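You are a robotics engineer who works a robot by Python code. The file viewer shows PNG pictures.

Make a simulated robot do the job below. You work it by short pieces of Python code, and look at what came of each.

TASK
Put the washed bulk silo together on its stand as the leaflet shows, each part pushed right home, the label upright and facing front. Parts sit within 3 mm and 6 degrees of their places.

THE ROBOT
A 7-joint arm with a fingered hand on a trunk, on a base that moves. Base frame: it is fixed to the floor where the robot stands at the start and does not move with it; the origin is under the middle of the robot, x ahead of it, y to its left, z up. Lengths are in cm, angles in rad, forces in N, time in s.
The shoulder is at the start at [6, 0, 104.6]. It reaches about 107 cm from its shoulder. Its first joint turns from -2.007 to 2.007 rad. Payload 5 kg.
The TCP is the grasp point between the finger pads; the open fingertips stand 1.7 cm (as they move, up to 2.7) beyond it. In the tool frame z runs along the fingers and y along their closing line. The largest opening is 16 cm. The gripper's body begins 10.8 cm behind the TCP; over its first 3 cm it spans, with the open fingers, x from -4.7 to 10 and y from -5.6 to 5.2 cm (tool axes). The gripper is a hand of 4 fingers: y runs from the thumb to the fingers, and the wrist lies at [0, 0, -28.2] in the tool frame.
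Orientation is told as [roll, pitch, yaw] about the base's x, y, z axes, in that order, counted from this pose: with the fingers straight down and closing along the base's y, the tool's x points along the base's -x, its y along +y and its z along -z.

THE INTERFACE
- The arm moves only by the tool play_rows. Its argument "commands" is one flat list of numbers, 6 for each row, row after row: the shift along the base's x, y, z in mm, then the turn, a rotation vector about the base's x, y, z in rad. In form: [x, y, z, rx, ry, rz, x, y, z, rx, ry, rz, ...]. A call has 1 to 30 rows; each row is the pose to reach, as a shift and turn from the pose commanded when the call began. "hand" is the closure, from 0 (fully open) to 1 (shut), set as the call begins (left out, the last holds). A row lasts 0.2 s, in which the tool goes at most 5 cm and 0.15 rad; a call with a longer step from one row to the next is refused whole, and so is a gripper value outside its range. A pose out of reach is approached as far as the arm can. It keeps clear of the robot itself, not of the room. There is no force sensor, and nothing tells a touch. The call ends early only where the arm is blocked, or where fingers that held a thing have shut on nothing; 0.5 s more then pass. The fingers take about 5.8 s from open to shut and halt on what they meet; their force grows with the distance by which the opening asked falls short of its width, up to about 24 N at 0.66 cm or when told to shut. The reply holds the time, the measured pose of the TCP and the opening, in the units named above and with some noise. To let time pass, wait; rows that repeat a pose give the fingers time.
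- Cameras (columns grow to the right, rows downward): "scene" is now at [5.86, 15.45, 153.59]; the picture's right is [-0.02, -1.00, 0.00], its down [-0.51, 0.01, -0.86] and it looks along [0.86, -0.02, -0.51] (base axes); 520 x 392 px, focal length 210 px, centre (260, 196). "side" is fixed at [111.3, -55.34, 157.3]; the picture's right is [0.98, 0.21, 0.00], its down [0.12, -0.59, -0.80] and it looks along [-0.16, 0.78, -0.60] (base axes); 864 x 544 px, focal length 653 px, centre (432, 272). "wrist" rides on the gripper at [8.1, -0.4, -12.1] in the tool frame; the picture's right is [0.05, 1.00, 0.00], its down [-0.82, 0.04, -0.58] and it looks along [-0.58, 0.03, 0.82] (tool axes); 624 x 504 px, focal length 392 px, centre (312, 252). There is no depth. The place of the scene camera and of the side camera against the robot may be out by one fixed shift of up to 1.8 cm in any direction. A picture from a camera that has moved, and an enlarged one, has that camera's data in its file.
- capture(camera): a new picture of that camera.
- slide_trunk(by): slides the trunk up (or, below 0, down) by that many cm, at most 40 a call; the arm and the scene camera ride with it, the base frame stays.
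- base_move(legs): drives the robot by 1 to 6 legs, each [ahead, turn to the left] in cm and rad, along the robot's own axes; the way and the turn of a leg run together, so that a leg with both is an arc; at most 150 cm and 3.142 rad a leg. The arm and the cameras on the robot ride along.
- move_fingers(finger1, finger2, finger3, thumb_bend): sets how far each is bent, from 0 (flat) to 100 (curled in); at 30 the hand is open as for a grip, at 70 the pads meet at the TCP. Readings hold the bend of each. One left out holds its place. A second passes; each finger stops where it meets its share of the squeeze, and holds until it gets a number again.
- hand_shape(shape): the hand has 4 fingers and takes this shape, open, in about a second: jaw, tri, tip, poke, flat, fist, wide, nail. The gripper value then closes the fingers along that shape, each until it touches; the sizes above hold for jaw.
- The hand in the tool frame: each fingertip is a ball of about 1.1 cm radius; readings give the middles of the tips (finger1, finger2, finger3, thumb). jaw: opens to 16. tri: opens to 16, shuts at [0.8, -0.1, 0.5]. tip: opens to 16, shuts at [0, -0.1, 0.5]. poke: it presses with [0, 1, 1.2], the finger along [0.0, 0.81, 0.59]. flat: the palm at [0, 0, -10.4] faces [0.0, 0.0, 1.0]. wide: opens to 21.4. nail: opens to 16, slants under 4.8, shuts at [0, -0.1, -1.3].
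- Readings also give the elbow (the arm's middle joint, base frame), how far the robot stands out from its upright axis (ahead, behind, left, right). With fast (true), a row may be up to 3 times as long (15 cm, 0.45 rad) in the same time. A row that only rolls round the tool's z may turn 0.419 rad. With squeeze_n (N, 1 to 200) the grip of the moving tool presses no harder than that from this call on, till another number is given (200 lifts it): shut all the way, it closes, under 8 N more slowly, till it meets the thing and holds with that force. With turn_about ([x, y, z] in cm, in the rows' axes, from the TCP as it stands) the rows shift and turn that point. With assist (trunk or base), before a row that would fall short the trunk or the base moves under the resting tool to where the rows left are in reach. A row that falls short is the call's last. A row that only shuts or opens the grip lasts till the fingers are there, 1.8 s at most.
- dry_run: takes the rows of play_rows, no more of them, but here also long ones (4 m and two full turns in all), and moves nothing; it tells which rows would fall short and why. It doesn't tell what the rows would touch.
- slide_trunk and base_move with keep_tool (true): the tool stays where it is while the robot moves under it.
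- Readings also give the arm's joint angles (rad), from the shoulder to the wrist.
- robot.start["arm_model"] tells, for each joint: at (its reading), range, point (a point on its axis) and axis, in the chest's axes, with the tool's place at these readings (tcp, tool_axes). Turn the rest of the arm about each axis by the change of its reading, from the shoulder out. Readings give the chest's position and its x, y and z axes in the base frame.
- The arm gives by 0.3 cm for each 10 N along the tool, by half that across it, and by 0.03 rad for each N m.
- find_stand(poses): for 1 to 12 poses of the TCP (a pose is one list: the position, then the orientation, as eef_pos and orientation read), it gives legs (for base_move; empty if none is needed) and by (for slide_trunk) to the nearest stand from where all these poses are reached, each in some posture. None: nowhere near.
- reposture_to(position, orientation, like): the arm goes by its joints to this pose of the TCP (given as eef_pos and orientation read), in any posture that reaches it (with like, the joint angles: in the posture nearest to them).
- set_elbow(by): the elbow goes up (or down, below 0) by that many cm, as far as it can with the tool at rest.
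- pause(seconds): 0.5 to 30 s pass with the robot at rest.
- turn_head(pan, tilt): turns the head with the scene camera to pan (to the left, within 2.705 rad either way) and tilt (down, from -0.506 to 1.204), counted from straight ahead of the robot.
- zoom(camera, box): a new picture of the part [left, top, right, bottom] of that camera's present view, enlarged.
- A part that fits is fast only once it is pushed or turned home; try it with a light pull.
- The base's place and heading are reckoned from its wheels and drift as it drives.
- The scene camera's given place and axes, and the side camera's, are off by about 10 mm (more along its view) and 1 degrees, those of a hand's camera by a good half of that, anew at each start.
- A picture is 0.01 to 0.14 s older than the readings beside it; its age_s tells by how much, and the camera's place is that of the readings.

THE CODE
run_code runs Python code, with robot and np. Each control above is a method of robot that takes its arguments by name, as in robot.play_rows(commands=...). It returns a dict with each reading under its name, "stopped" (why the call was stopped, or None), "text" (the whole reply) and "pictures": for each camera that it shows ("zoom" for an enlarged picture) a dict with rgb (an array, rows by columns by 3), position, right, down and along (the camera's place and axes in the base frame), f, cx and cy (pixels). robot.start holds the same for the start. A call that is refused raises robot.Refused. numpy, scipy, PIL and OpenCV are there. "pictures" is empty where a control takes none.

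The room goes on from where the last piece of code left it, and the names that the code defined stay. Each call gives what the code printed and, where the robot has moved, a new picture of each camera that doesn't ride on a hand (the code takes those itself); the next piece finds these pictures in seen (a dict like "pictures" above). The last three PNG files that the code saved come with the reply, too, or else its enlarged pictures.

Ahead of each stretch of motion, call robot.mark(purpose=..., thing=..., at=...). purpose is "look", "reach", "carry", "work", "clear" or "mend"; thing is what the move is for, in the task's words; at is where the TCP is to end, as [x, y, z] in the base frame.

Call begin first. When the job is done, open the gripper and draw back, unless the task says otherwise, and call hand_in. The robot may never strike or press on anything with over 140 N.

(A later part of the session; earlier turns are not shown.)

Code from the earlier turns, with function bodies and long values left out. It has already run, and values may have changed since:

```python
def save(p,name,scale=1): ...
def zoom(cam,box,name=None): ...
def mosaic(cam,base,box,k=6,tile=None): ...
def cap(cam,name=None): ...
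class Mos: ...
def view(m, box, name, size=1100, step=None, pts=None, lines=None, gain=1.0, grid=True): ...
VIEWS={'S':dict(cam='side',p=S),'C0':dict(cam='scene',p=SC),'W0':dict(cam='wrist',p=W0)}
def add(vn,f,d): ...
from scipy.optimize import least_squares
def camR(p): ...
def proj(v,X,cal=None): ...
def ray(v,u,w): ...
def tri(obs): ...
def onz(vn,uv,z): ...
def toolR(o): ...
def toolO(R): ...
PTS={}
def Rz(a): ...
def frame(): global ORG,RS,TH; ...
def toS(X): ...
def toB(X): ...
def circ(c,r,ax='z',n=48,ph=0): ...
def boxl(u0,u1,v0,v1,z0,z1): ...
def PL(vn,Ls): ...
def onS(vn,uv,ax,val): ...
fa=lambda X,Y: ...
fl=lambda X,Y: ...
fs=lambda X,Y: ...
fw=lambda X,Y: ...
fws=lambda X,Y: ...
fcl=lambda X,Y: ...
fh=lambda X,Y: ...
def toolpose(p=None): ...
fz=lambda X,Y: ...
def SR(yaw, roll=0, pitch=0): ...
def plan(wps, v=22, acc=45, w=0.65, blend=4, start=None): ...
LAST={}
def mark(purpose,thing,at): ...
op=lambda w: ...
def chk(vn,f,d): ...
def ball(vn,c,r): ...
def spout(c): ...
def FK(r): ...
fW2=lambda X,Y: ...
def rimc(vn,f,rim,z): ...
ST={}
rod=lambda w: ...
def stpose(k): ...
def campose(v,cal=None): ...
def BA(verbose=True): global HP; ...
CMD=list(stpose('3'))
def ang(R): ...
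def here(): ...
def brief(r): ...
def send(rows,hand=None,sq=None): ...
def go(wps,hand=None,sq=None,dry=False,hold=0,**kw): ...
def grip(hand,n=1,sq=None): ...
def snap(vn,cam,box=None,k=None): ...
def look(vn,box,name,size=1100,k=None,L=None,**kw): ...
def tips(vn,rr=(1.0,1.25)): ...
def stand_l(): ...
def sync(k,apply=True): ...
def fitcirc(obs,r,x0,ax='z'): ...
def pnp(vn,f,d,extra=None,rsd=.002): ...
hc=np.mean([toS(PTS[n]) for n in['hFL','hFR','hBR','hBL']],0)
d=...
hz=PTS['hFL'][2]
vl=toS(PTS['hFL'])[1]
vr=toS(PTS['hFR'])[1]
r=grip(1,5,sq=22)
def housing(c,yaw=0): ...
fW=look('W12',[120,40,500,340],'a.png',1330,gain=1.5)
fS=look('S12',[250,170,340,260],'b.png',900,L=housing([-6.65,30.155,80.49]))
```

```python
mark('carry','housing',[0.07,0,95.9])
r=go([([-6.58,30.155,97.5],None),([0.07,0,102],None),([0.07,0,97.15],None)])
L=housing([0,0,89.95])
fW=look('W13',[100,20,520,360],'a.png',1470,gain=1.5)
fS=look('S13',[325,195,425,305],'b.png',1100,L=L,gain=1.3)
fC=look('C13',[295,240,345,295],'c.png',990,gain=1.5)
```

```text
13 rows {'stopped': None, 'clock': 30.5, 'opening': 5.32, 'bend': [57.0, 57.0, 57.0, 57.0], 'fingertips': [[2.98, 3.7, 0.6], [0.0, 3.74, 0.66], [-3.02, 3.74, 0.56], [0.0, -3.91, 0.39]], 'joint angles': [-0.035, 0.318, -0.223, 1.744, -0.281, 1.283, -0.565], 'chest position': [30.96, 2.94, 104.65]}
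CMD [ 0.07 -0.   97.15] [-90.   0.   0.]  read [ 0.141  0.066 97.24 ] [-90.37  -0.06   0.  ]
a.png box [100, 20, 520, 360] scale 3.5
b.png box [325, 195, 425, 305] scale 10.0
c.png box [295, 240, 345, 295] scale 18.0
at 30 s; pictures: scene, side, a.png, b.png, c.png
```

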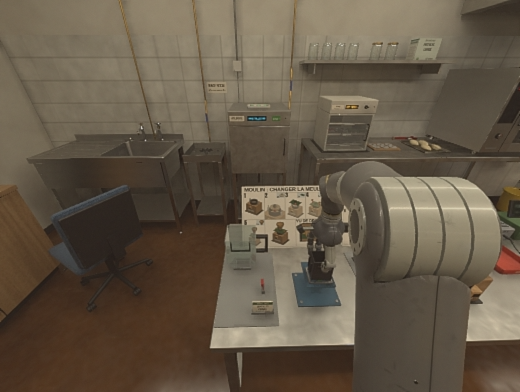

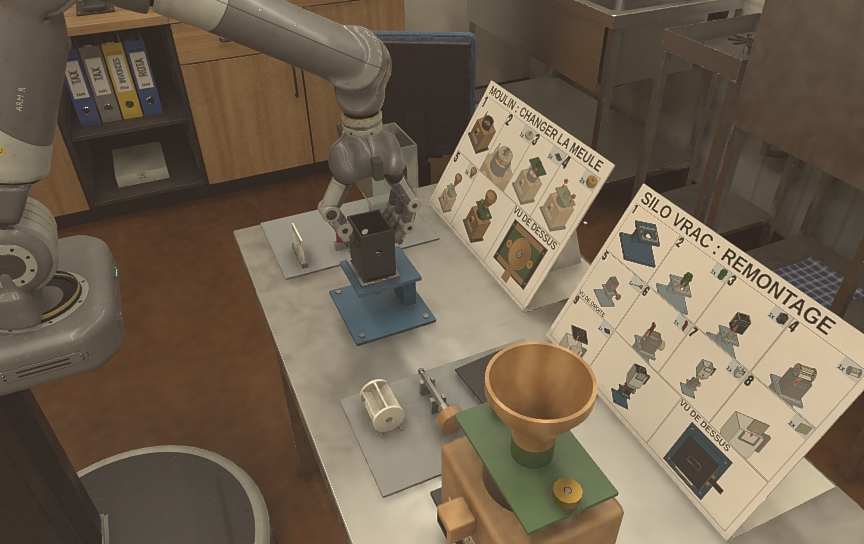

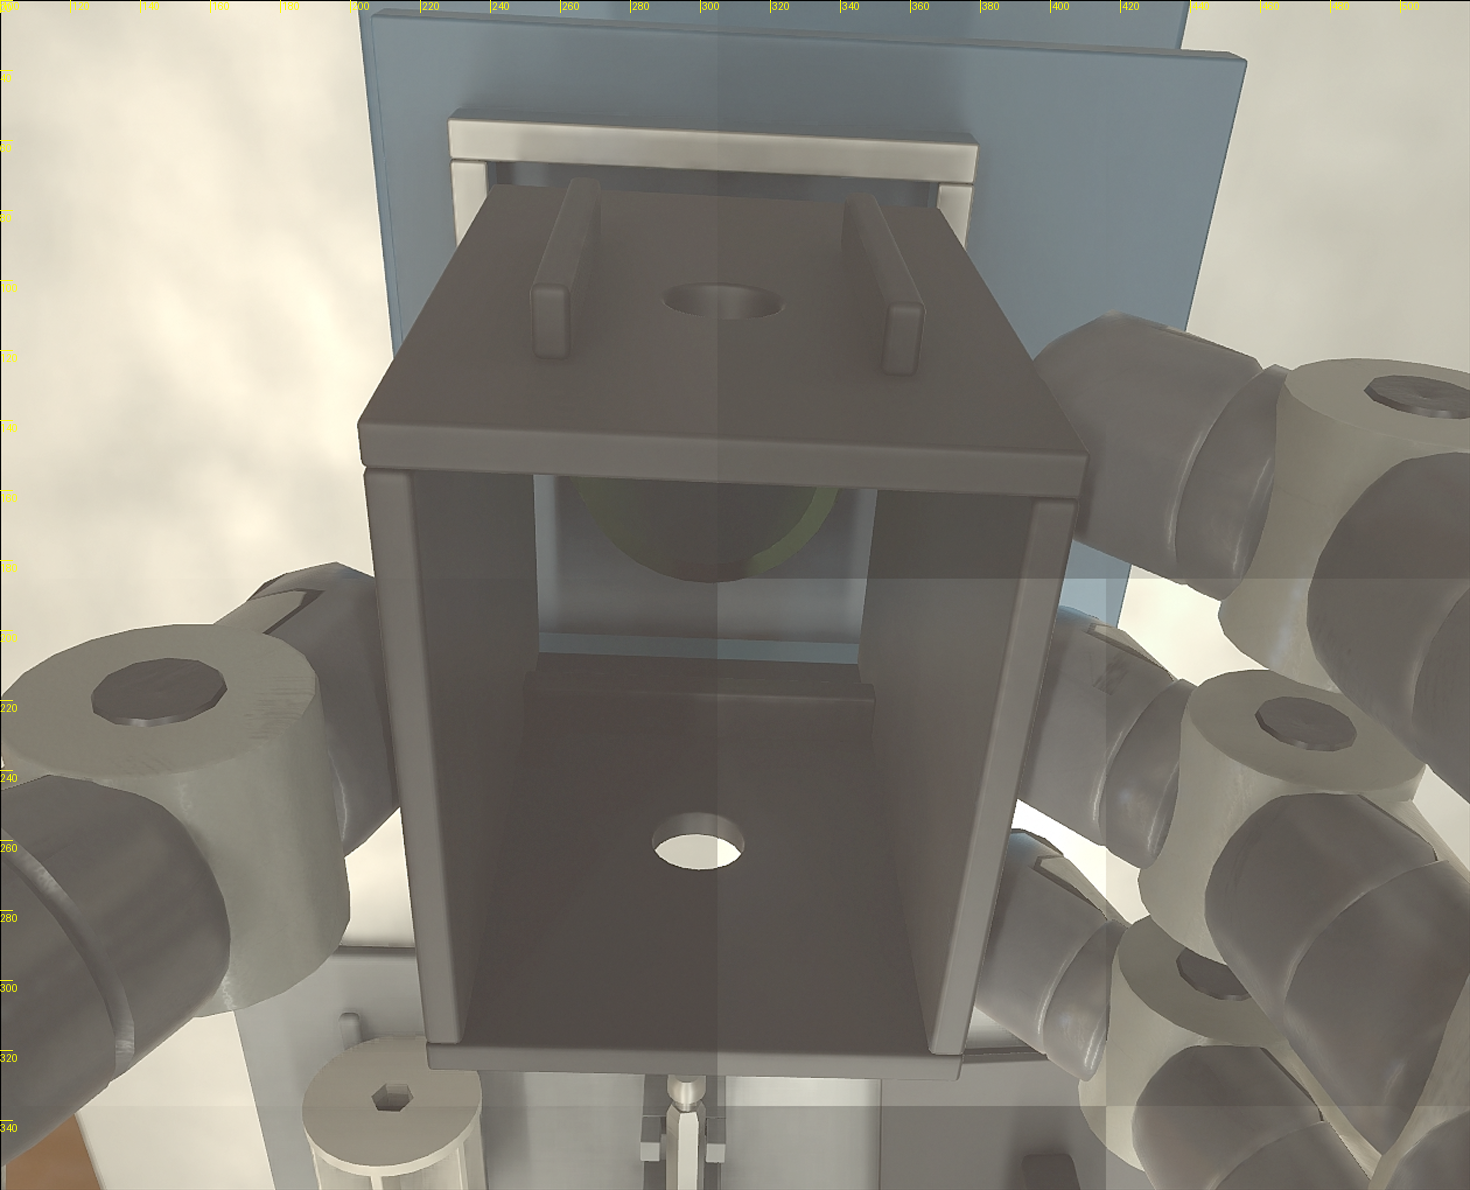

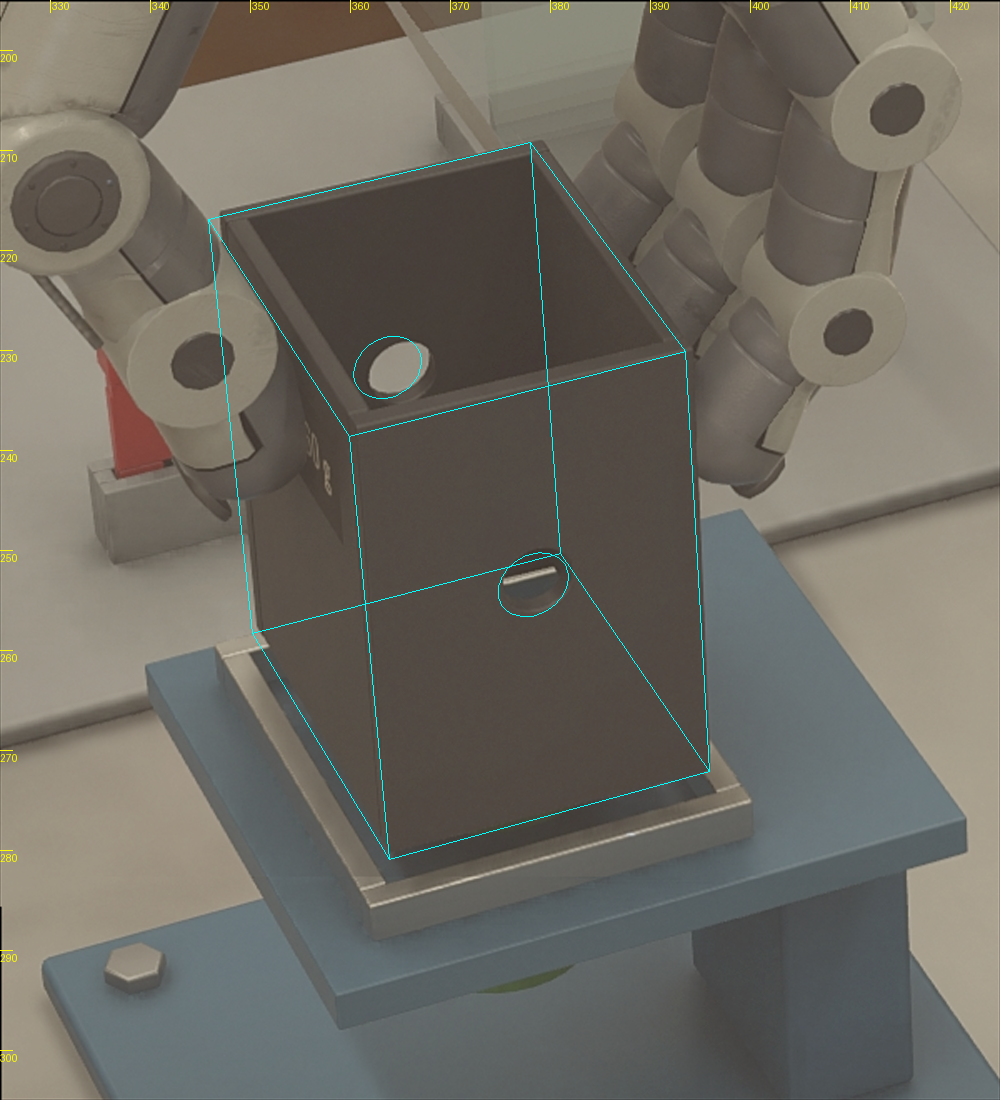

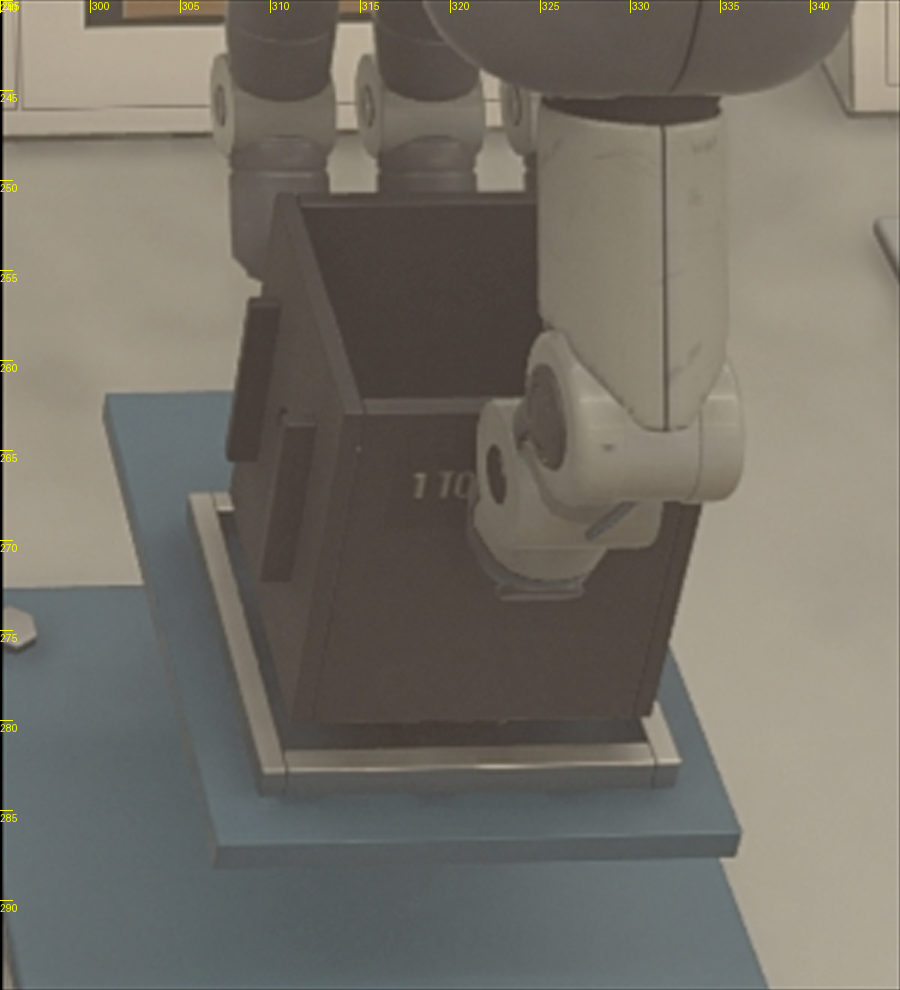

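```python
SG={'W':.35,'S':.18,'C':.1}
def fitobj(views,x0,osd=(1,1,1,.05,.05,.05),rsd=.0025):
    # views: [(vn,f,{static name or stand xyz:px},{object xyz:px})]
    x0=np.r_[x0,np.zeros(6-len(x0))]
    vs=[(ST[v[0][1:]] if v[0][0]=='W' else VIEWS[v[0]]) for v in views if v[0][0]!='S']
    pr=[np.zeros(6) if v[0][0]=='W' else VIEWS['C5']['d'].copy() for v in views if v[0][0]!='S']
    sds=[[.15]*3+[rsd]*3 if v[0][0]=='W' else [.15]*3+[.003]*3 for v in views if v[0][0]!='S']
    def res(x,rep=False):
        r=[(x[:6]-x0)/osd]
        for i,v in enumerate(vs): v['d']=x[6+6*i:12+6*i].copy(); r.append((v['d']-pr[i])/sds[i])
        for vn,f,st,ob in views:
            X=[PTS[n] if isinstance(n,str) else toB(n) for n in st]+[toB(x[:3]+rod(x[3:6])@np.array(q)) for q in ob]
            uv=np.array([f(*q) for q in list(st.values())+list(ob.values())])
            e=proj(VIEWS[vn],np.array(X))-uv; r.append(e.ravel()/SG[vn[0]])
            if rep: print(vn,e.round(1).tolist())
        return np.concatenate(r)
    s=least_squares(res,np.concatenate([x0]+pr),x_scale='jac',loss='soft_l1',f_scale=2); res(s.x,True)
    sd=np.sqrt(np.diag(np.linalg.pinv(s.jac.T@s.jac)))
    print('object',s.x[:3].round(3),'rot U,V,z deg',np.degrees(s.x[3:6]).round(2),'sd',sd[:3].round(3),np.degrees(sd[3:6]).round(2))
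    for v in views:
        if v[0][0]=='W': sync(v[0][1:],False)
    return s.x[:3],rod(s.x[3:6])
def aim(o,target,Rt=np.eye(3),cmd=None):
    # tool pose (stand pos, base R) that takes the held object from o to the target
    c=cmd or CMD; Q=Rt@o[1].T
    return (np.array(target)+Q@(toS(c[0])-o[0]), RS@Q@RS.T@c[1])
H=lambda u,v,z:(2.89*u,3.59*v,8.59*z)
o=fitobj([('W13',fW,dict(fFL=(448,119),fBL=(979,144),tFL=(372,15),tBL=(1247,60),roL=(392,1098),ax1F=(650,1153),ax1B=(716,1155)),{H(-1,1,1):(357,421),H(1,1,1):(1089,454),H(-1,-1,1):(428,1069),H(1,-1,1):(960,1080),H(-1,1,0):(495,185),H(1,1,0):(939,209)}),
 ('S13',fS,{},{H(-1,1,1):(220,212),H(1,1,1):(543,138),H(1,-1,1):(693,346),H(-1,-1,1):(357,430),H(-1,-1,0):(389,853),H(1,-1,0):(710,767)}),
 ('C13',fC,dict(tFL=(216,849),tFR=(742,834),tBL=(103,395),fFL=(261,771),fFR=(680,762),fBL=(189,494)),{H(-1,1,0):(292,723),H(-1,-1,0):(653,716),H(1,1,1):(277,193),H(-1,1,1):(341,415)})],[0,0,89.95])
```

```text
W13 [[0.5, -0.0], [-0.2, -0.3], [-0.3, 0.1], [0.2, 0.2], [-0.3, 0.3], [-0.1, -0.5], [0.3, -0.2], [-0.0, -0.1], [0.1, -0.1], [0.3, 0.0], [-0.5, 0.2], [-0.2, 0.1], [0.2, 0.0]]
S13 [[-0.1, -0.1], [-0.1, 0.0], [0.0, 0.2], [-0.0, -0.3], [0.2, -0.0], [0.1, 0.2]]
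C13 [[0.1, -0.1], [0.0, -0.0], [0.1, -0.1], [0.1, 0.1], [-0.0, 0.0], [-0.1, 0.0], [-0.1, 0.0], [-0.1, 0.1], [-0.1, -0.0], [0.2, -0.0]]
object [ 0.036 -0.117 90.124] rot U,V,z deg [ 0.01  0.64 -0.51] sd [0.012 0.011 0.015] [0.09 0.1  0.08]
true [ 0.158 -0.114 97.287] [-90.43   0.03   0.05] cmd then [ 0.07 -0.   97.15] [-90.   0.   0.]
at 30 s; pictures: none, as the robot has not moved
```

```python
a1=aim(o,[0,0,89.85]); a2=aim(o,[0,0,89.2]); a3=aim(o,[0,0,88.73])
r=go([a1,a2],v=2)
L=housing([0,0,89.2])
fW=look('W14',[200,20,460,140],'a.png',1300,gain=1.5)
fS=look('S14',[325,195,425,305],'b.png',1100,L=L,gain=1.3)
```

```text
3 rows {'stopped': None, 'clock': 31.3, 'opening': 5.32, 'bend': [57.0, 57.0, 57.0, 57.0], 'fingertips': [[2.98, 3.7, 0.6], [0.0, 3.74, 0.66], [-3.02, 3.74, 0.56], [0.0, -3.91, 0.39]], 'joint angles': [-0.033, 0.312, -0.22, 1.77, -0.265, 1.244, -0.56], 'chest position': [30.94, 2.91, 104.67]}
CMD [-0.046  0.119 96.226] [-89.49  -0.01  -0.64]  read [-0.045  0.151 96.82 ] [-89.74   0.    -0.63]
a.png box [200, 20, 460, 140] scale 5.0
b.png box [325, 195, 425, 305] scale 10.0
at 31 s; pictures: scene, side, a.png, b.png
```

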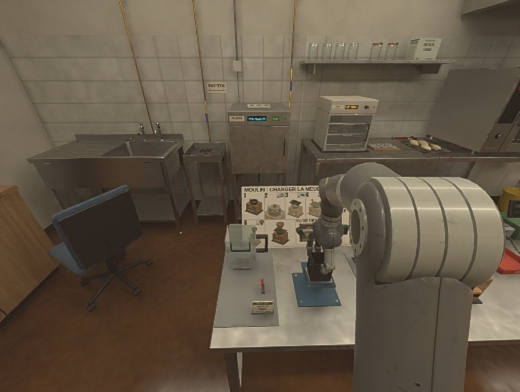

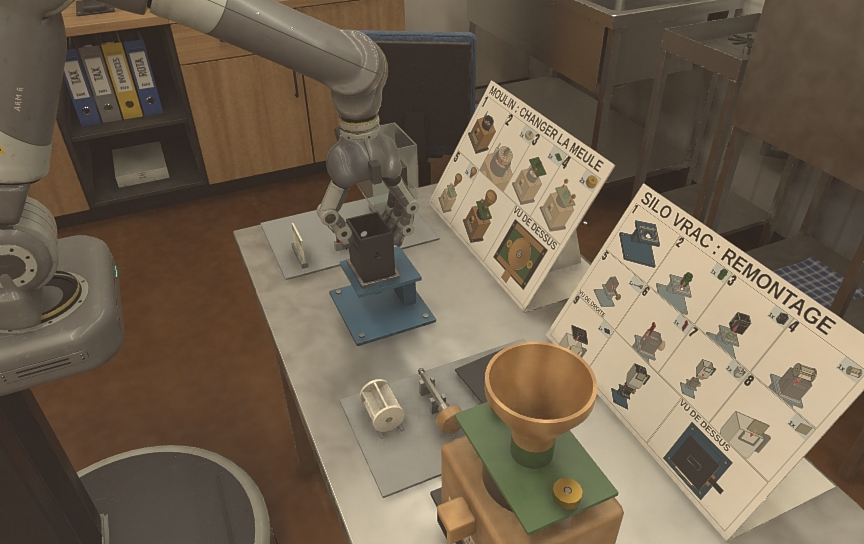

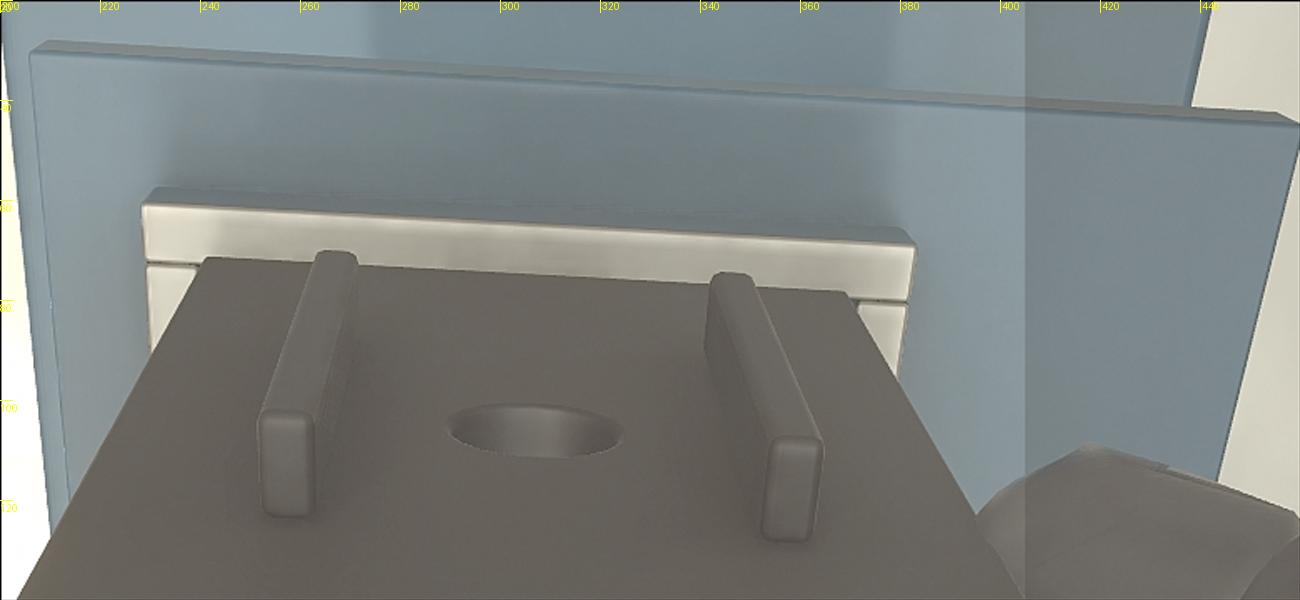

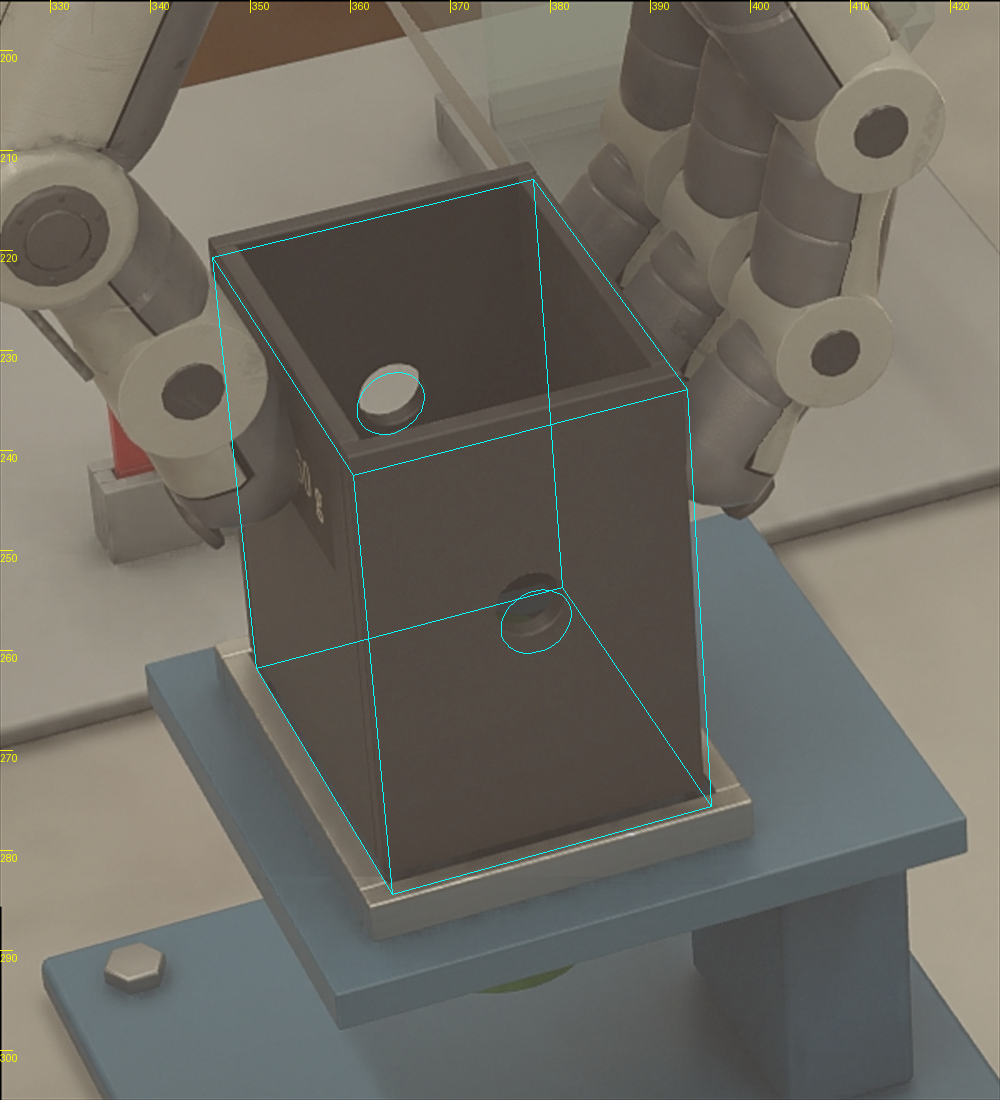

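```python
f13=lambda X,Y:(100+(X+.5)/3.5,20+(Y+.5)/3.5)
cv=lambda q:tuple((np.array(f13(*q))-[200,20])*5-.5)
o=fitobj([('W14',fW,dict(fFL=(142,203),fBL=(918,245),tFL=(29,52),tBL=(1301,126)),{H(-1,1,1):cv((357,421)),H(1,1,1):cv((1089,454)),H(-1,-1,1):cv((428,1069)),H(1,-1,1):cv((960,1080)),H(-1,1,0):(203,257),H(1,1,0):(846,292)}),
 ('S14',fS,{},{H(-1,1,1):(208,240),H(1,1,1):(528,161),H(1,-1,1):(682,369),H(-1,-1,1):(347,457),H(-1,-1,0):(385,878),H(1,-1,0):(704,789)})],[0,0,89.53])
```

```text
W14 [[0.3, 0.2], [-0.5, -0.2], [-0.2, -0.2], [0.6, 0.2], [-0.3, 0.0], [0.6, -0.0], [0.3, -0.2], [-0.5, -0.1], [0.3, 0.2], [-0.5, 0.1]]
S14 [[-0.1, -0.1], [-0.0, 0.0], [-0.1, 0.3], [0.0, -0.0], [0.2, -0.2], [0.1, -0.1]]
object [-0.04  0.14 89.53] rot U,V,z deg [ 0.29 -0.03 -0.02] sd [0.013 0.013 0.016] [0.13 0.11 0.09]
true [-0.001  0.086 96.673] [-89.91  -0.04  -0.7 ] cmd then [-0.046  0.119 96.226] [-89.49  -0.01  -0.64]
at 31 s; pictures: none, as the robot has not moved
```

```python
def nudge(du=0,dv=0,dz=0,ru=0,rv=0,rz=0):
    return np.r_[RS@np.array([du,dv,dz])*10,RS@np.radians([ru,rv,rz])]
r=send([nudge(0,-.03,.3),nudge(0.03,-.12,.33),nudge(0.03,-.12,.1)])
fW=look('W15',[200,20,460,140],'a.png',1300,gain=1.5)
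fS=look('S15',[325,195,425,305],'b.png',1100,L=housing([0,0,89.3]),gain=1.3)
```

```text
3 rows {'stopped': None, 'clock': 32.3, 'opening': 5.32, 'bend': [57.0, 57.0, 57.0, 57.0], 'fingertips': [[2.98, 3.7, 0.6], [0.0, 3.74, 0.66], [-2.97, 3.66, 0.68], [0.0, -3.91, 0.39]], 'joint angles': [-0.033, 0.311, -0.22, 1.77, -0.265, 1.244, -0.564], 'chest position': [30.95, 2.93, 104.66]}
CMD [-0.016 -0.001 96.326] [-89.49  -0.01  -0.64]  read [-0.081  0.152 96.83 ] [-89.74   0.    -0.52]
a.png box [200, 20, 460, 140] scale 5.0
b.png box [325, 195, 425, 305] scale 10.0
at 32 s; pictures: scene, side, a.png, b.png
```

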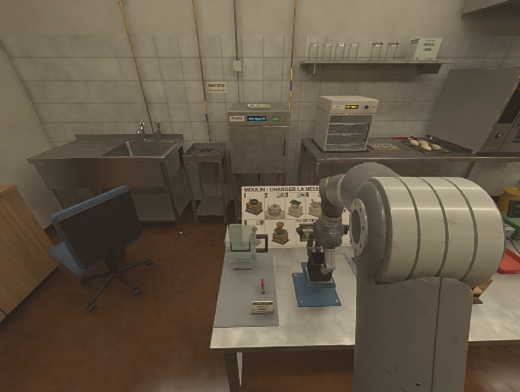

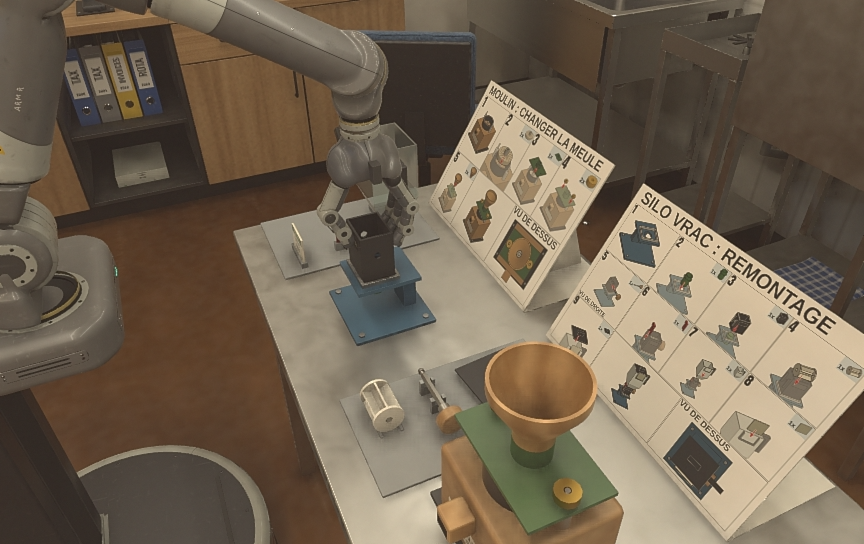

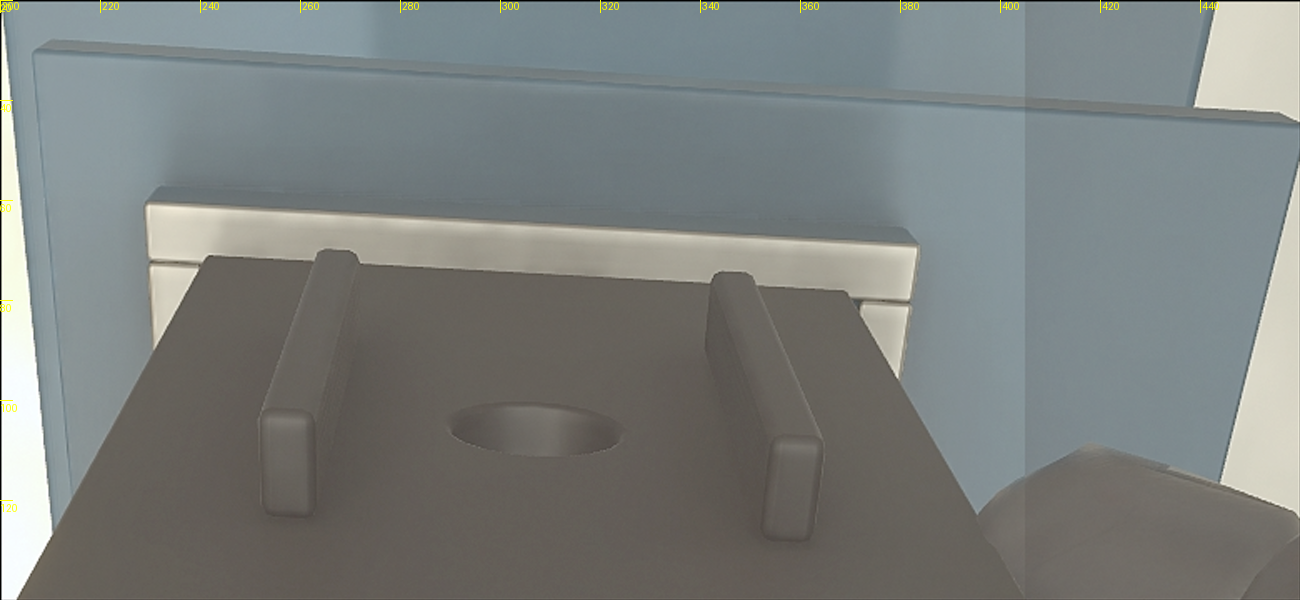

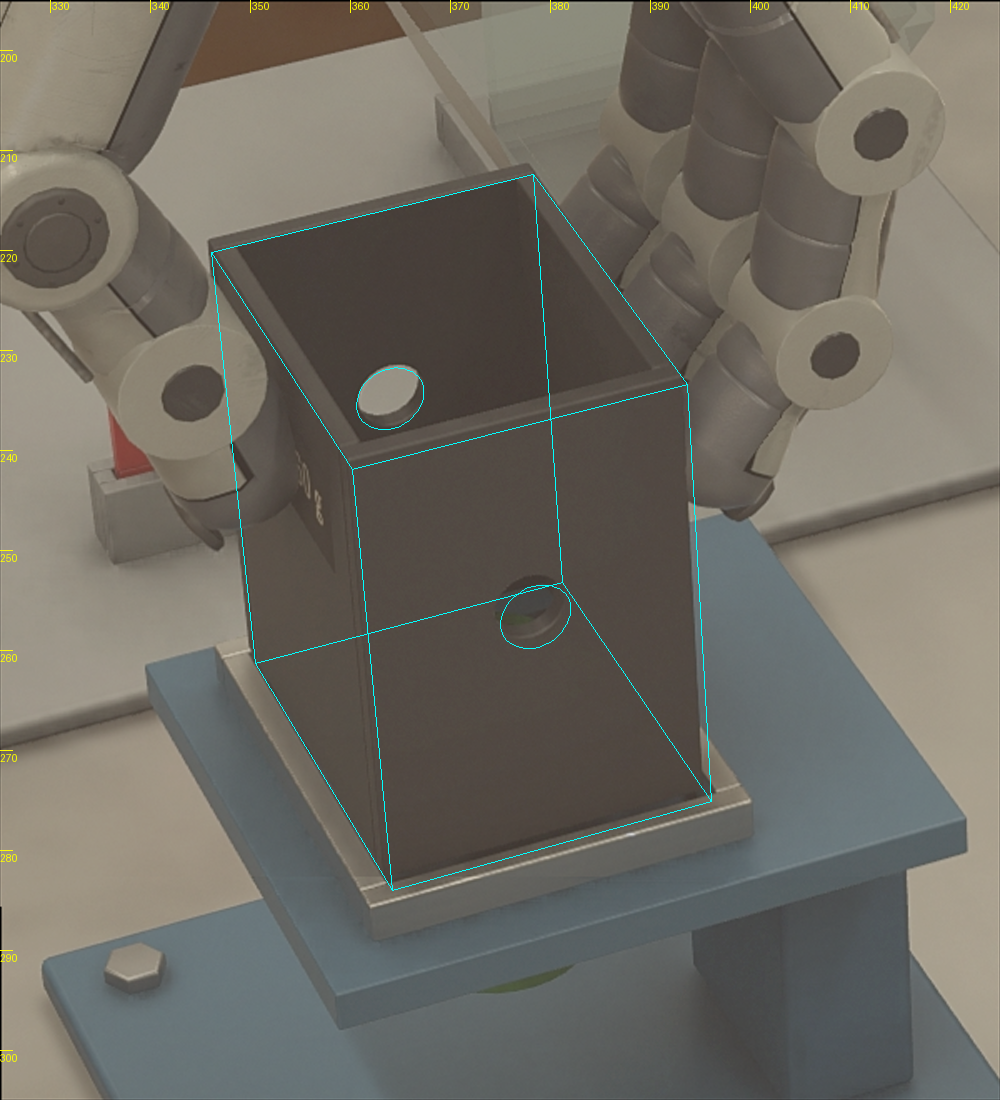

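```python
r=send([nudge(0,0,.4),nudge(0.02,-.01,.4),nudge(0.02,-.01,.4)])
fW=look('W16',[200,20,460,140],'a.png',1300,gain=1.5)
fS=look('S16',[325,195,425,305],'b.png',1100,L=housing([0,0,89.7]),gain=1.3)
```

```text
3 rows {'stopped': None, 'clock': 33.3, 'opening': 5.32, 'bend': [57.0, 57.0, 57.0, 57.0], 'fingertips': [[2.98, 3.7, 0.6], [0.0, 3.74, 0.66], [-3.06, 3.75, 0.52], [0.0, -3.91, 0.39]], 'joint angles': [-0.033, 0.311, -0.22, 1.763, -0.274, 1.258, -0.564], 'chest position': [30.96, 2.94, 104.65]}
CMD [ 0.004 -0.011 96.726] [-89.49  -0.01  -0.64]  read [ 0.046  0.036 96.99 ] [-89.85  -0.17  -0.57]
a.png box [200, 20, 460, 140] scale 5.0
b.png box [325, 195, 425, 305] scale 10.0
at 33 s; pictures: scene, side, a.png, b.png
```

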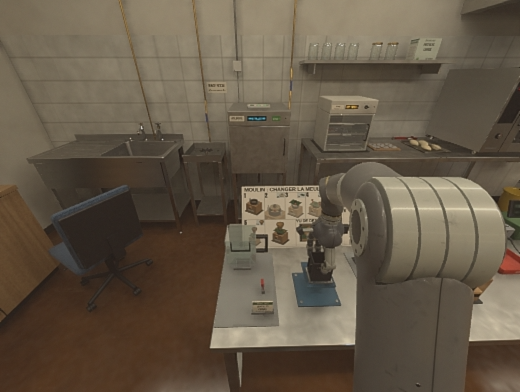

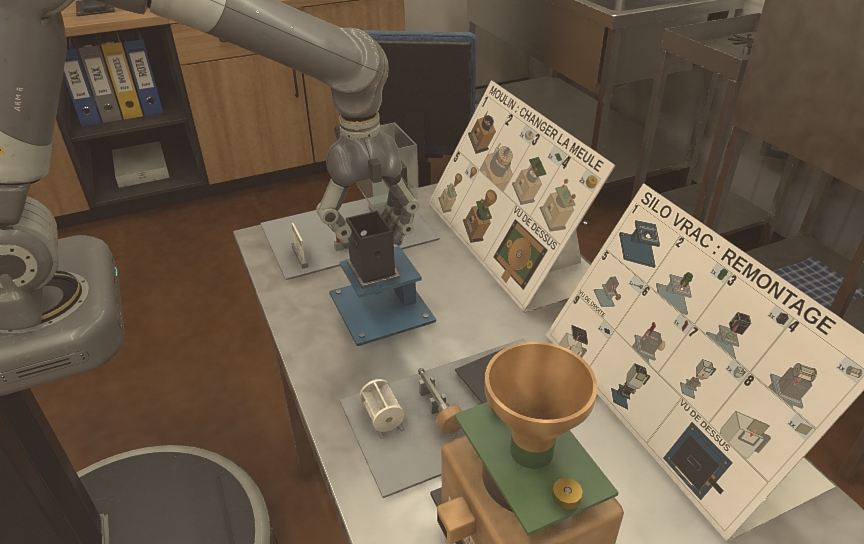

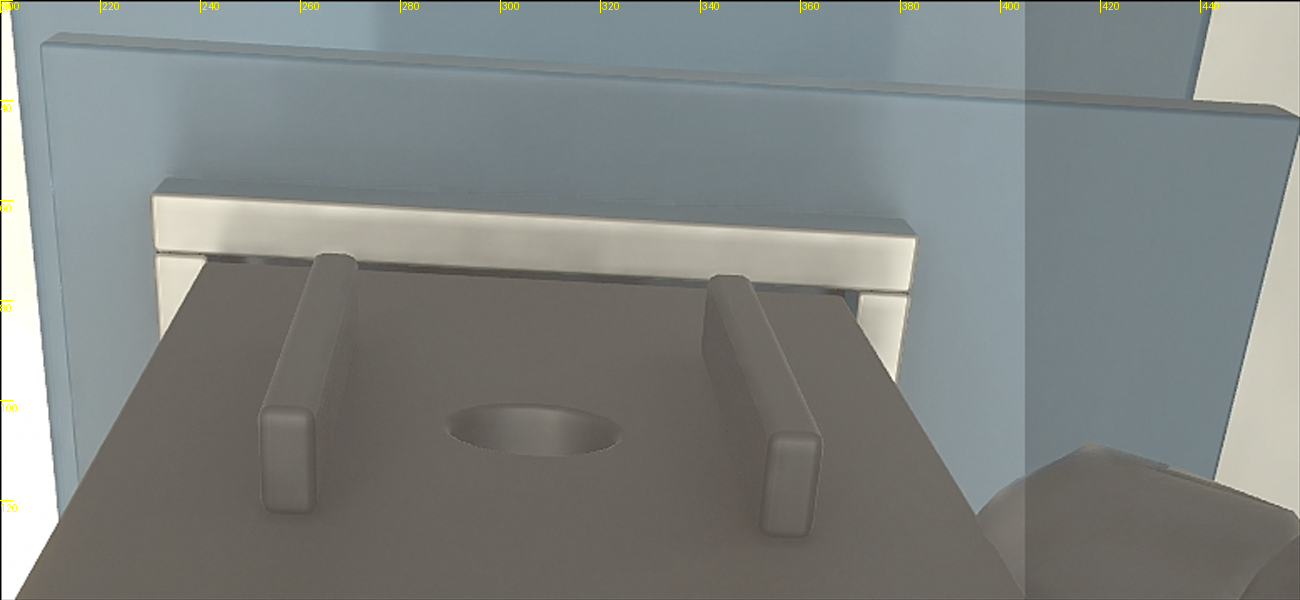

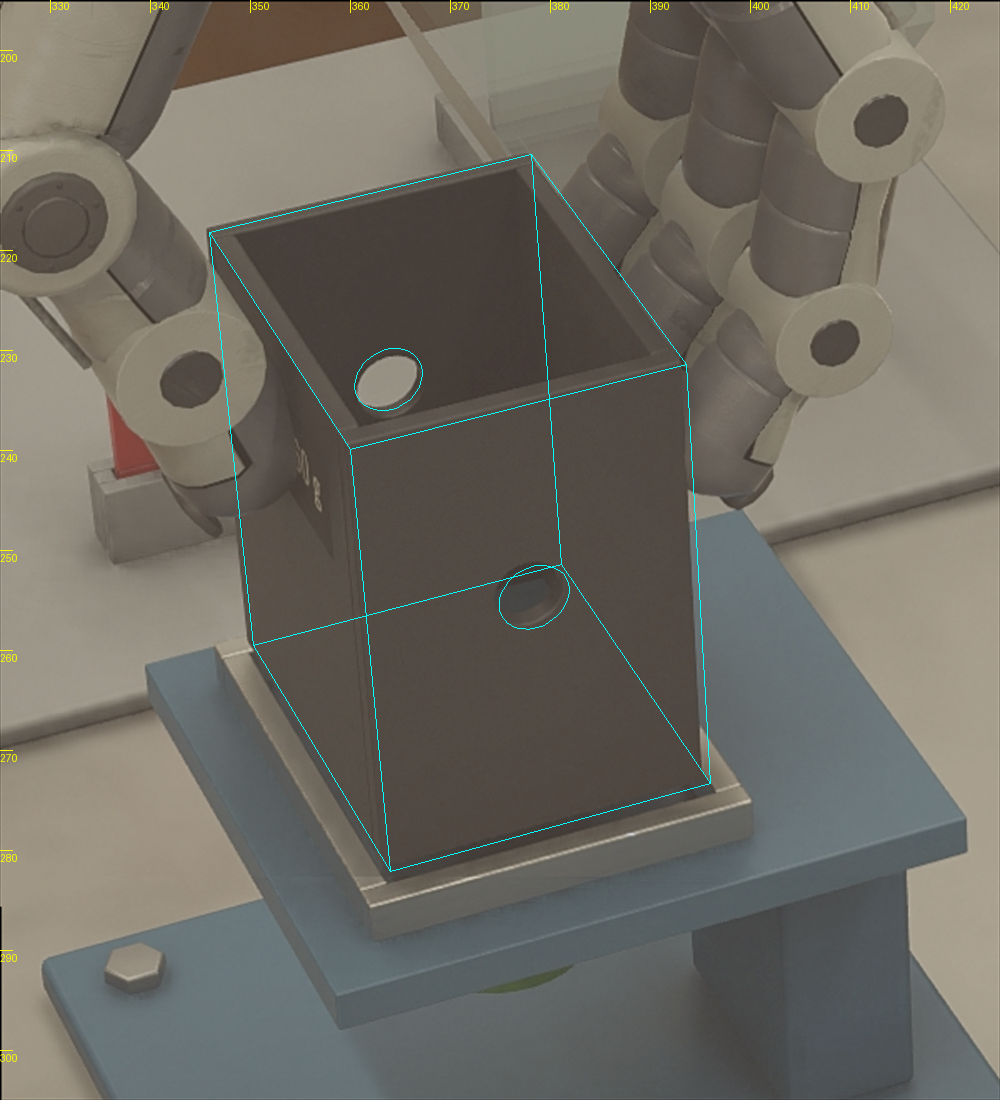

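```python
fC=look('C16',[295,240,345,295],'c.png',990,gain=1.5)
o=fitobj([('W16',fW,dict(fFL=(151,194),fBL=(919,237),tFL=(40,43),tBL=(1301,119)),{H(-1,1,0):(204,263),H(1,1,0):(845,296)}),
 ('S16',fS,{},{H(-1,1,1):(206,229),H(1,1,1):(527,151),H(1,-1,1):(682,357),H(-1,-1,1):(346,443),H(-1,-1,0):(384,869),H(1,-1,0):(704,780)})],[0,0,89.7],osd=(1,1,1,.005,.005,.005))
```

```text
c.png box [295, 240, 345, 295] scale 18.0
W16 [[0.3, 0.1], [-0.4, -0.3], [-0.3, -0.0], [0.4, 0.2], [0.3, -0.1], [-0.3, 0.1]]
S16 [[-0.0, -0.1], [-0.0, 0.1], [-0.1, 0.2], [0.1, 0.0], [0.1, -0.3], [-0.0, -0.1]]
object [-0.075  0.065 89.769] rot U,V,z deg [-0.08  0.17  0.06] sd [0.013 0.013 0.021] [0.19 0.12 0.12]
true [-0.026  0.064 96.909] [-89.86  -0.14  -0.55] cmd then [ 0.004 -0.011 96.726] [-89.49  -0.01  -0.64]
at 33 s; pictures: c.png
```

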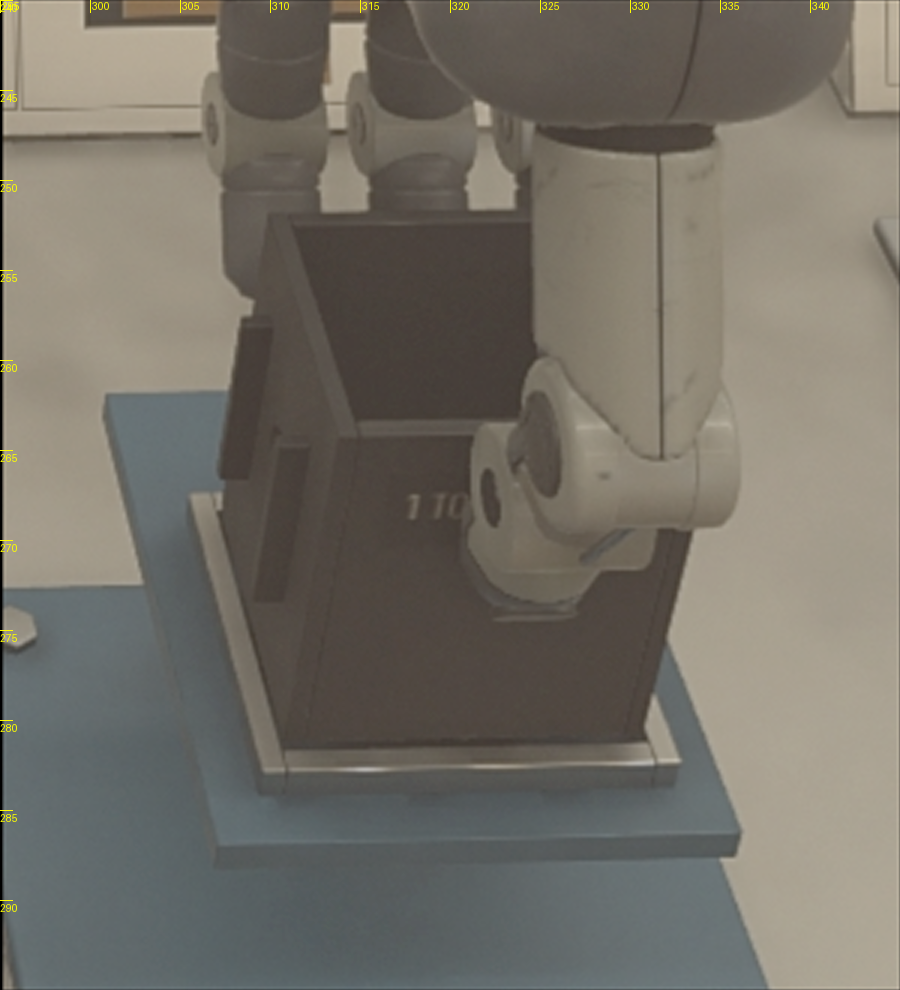

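```python
r=send([nudge(0.07,-.08,0),nudge(0.07,-.08,-.1),nudge(0.07,-.08,-.45)])
fW=look('W17',[200,20,460,140],'a.png',1300,gain=1.5)
fS=look('S17',[325,195,425,305],'b.png',1100,L=housing([0,0,89.3]),gain=1.3)
```

```text
3 rows {'stopped': None, 'clock': 34.2, 'opening': 5.32, 'bend': [57.0, 57.0, 57.0, 57.0], 'fingertips': [[2.98, 3.7, 0.6], [0.0, 3.74, 0.66], [-3.06, 3.75, 0.52], [0.0, -3.91, 0.39]], 'joint angles': [-0.031, 0.316, -0.22, 1.766, -0.267, 1.244, -0.564], 'chest position': [30.95, 2.93, 104.65]}
CMD [ 0.074 -0.091 96.276] [-89.49  -0.01  -0.64]  read [ 0.096  0.037 96.42 ] [-89.85  -0.17  -0.57]
a.png box [200, 20, 460, 140] scale 5.0
b.png box [325, 195, 425, 305] scale 10.0
at 34 s; pictures: scene, side, a.png, b.png
```

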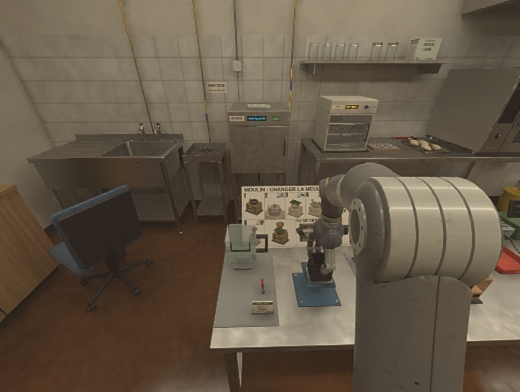

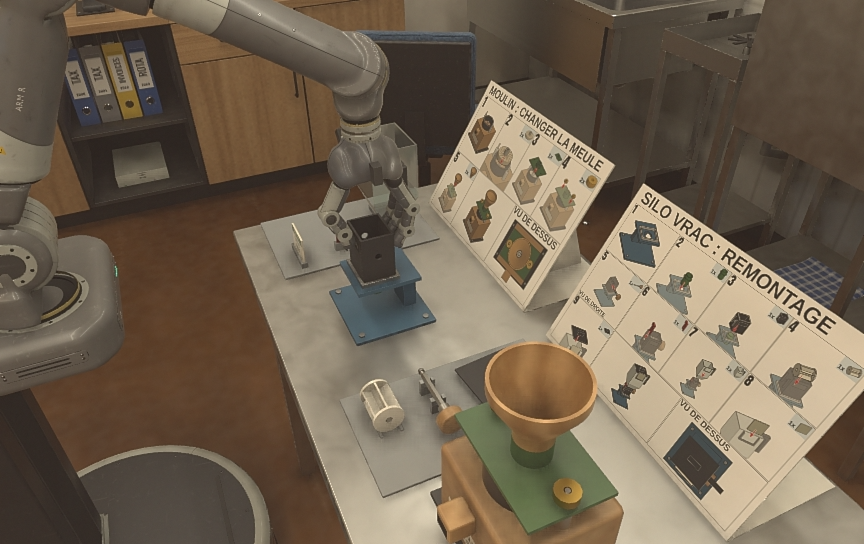

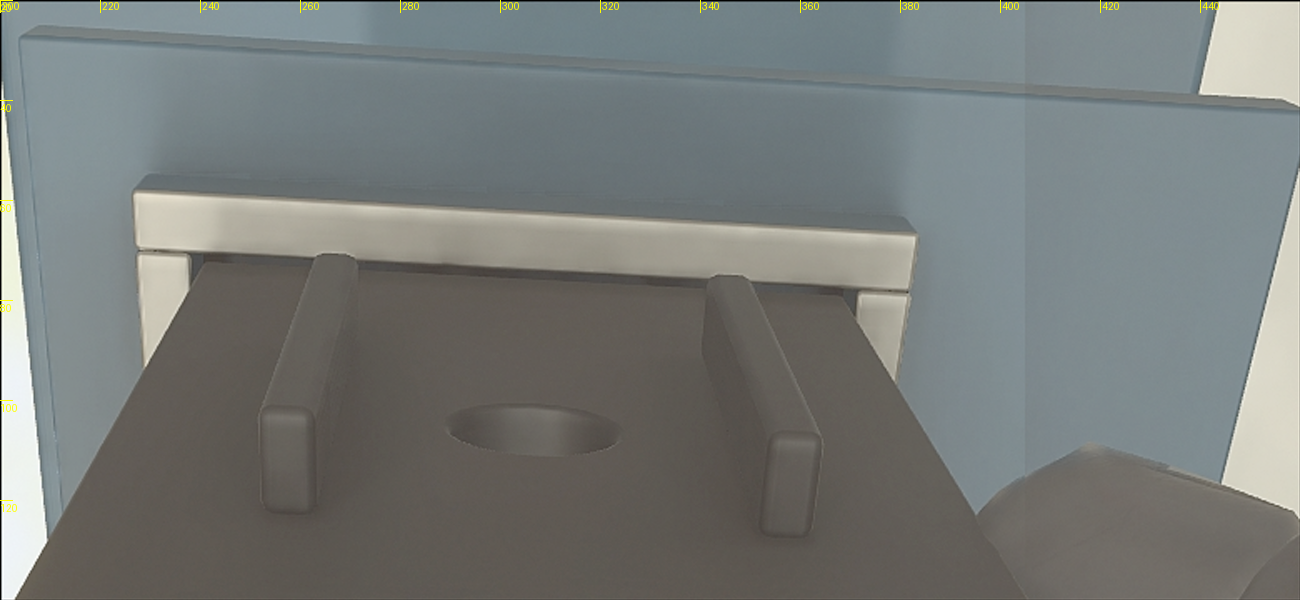

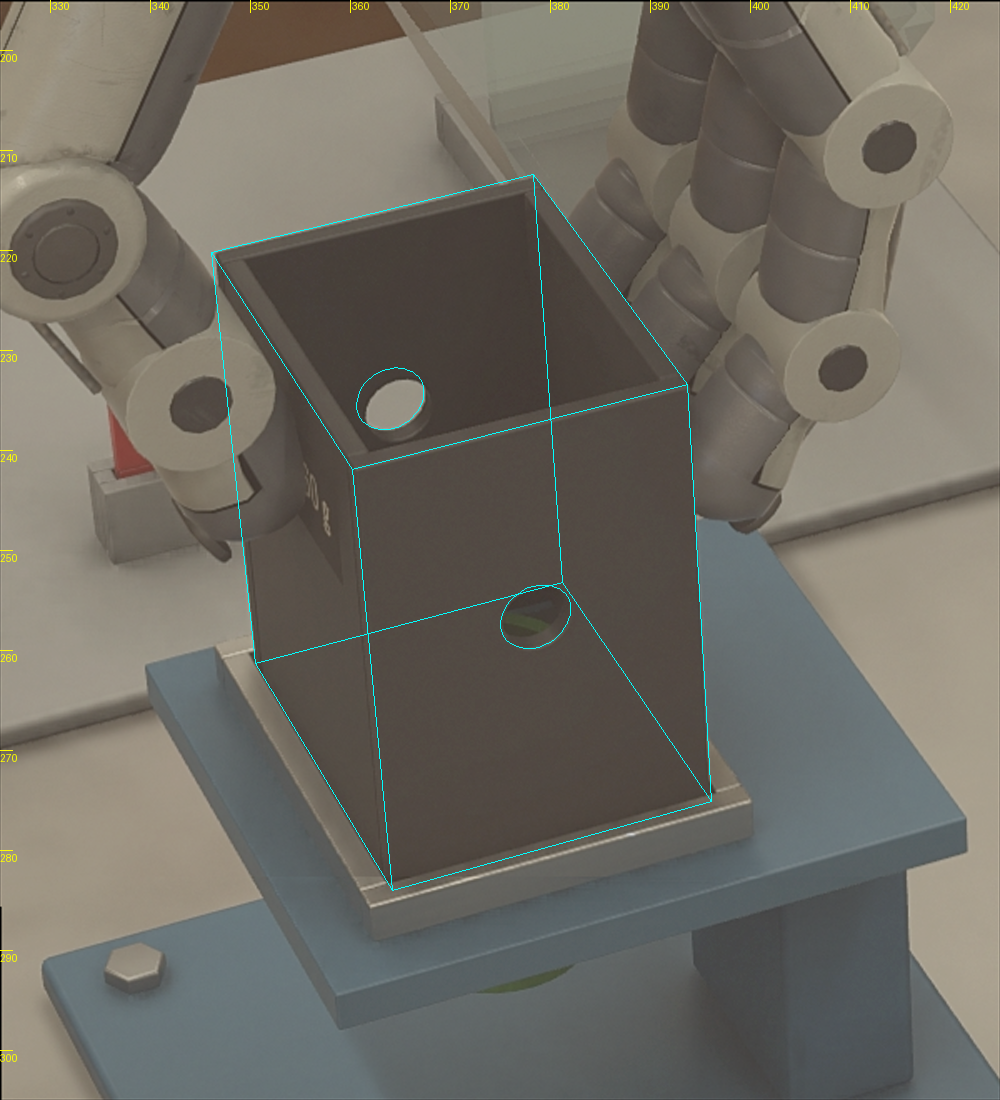

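```python
mark('work','housing',[0.07,-0.09,95.1])
r=send([nudge(0,0,-.4),nudge(0,0,-.8),nudge(0,0,-1.1),nudge(0,0,-1.3),nudge(0,0,-1.3)])
fS=look('S18',[335,205,415,295],'a.png',900,L=housing([0,0,88.73]),gain=1.3)
r=send([nudge(0,0,.5),nudge(0,0,.9),nudge(0,0,.95)])
fS=look('S19',[335,205,415,295],'b.png',900,L=housing([0,0,88.73]),gain=1.3)
```

```text
5 rows {'stopped': None, 'clock': 35.3, 'opening': 5.29, 'bend': [57.0, 57.0, 57.0, 56.0], 'fingertips': [[2.98, 3.7, 0.6], [-0.01, 3.59, 0.5], [-2.95, 3.58, 0.62], [0.0, -3.91, 0.39]], 'joint angles': [-0.03, 0.323, -0.218, 1.775, -0.257, 1.22, -0.557], 'chest position': [30.84, 2.96, 104.65]}
CMD [ 0.074 -0.091 94.976] [-89.49  -0.01  -0.64]  read [ 0.01   0.038 95.94 ] [-89.91  -0.17  -0.69]
a.png box [335, 205, 415, 295] scale 10.0
3 rows {'stopped': None, 'clock': 36.1, 'opening': 5.27, 'bend': [57.0, 57.0, 57.0, 57.0], 'fingertips': [[2.98, 3.7, 0.6], [-0.01, 3.59, 0.5], [-2.95, 3.58, 0.62], [0.0, -3.91, 0.39]], 'joint angles': [-0.03, 0.321, -0.218, 1.773, -0.26, 1.23, -0.56], 'chest position': [30.91, 2.94, 104.59]}
CMD [ 0.074 -0.091 95.926] [-89.49  -0.01  -0.64]  read [-0.017  0.069 95.95 ] [-89.85   0.    -0.52]
b.png box [335, 205, 415, 295] scale 10.0
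at 36 s; pictures: scene, side, a.png, b.png
```

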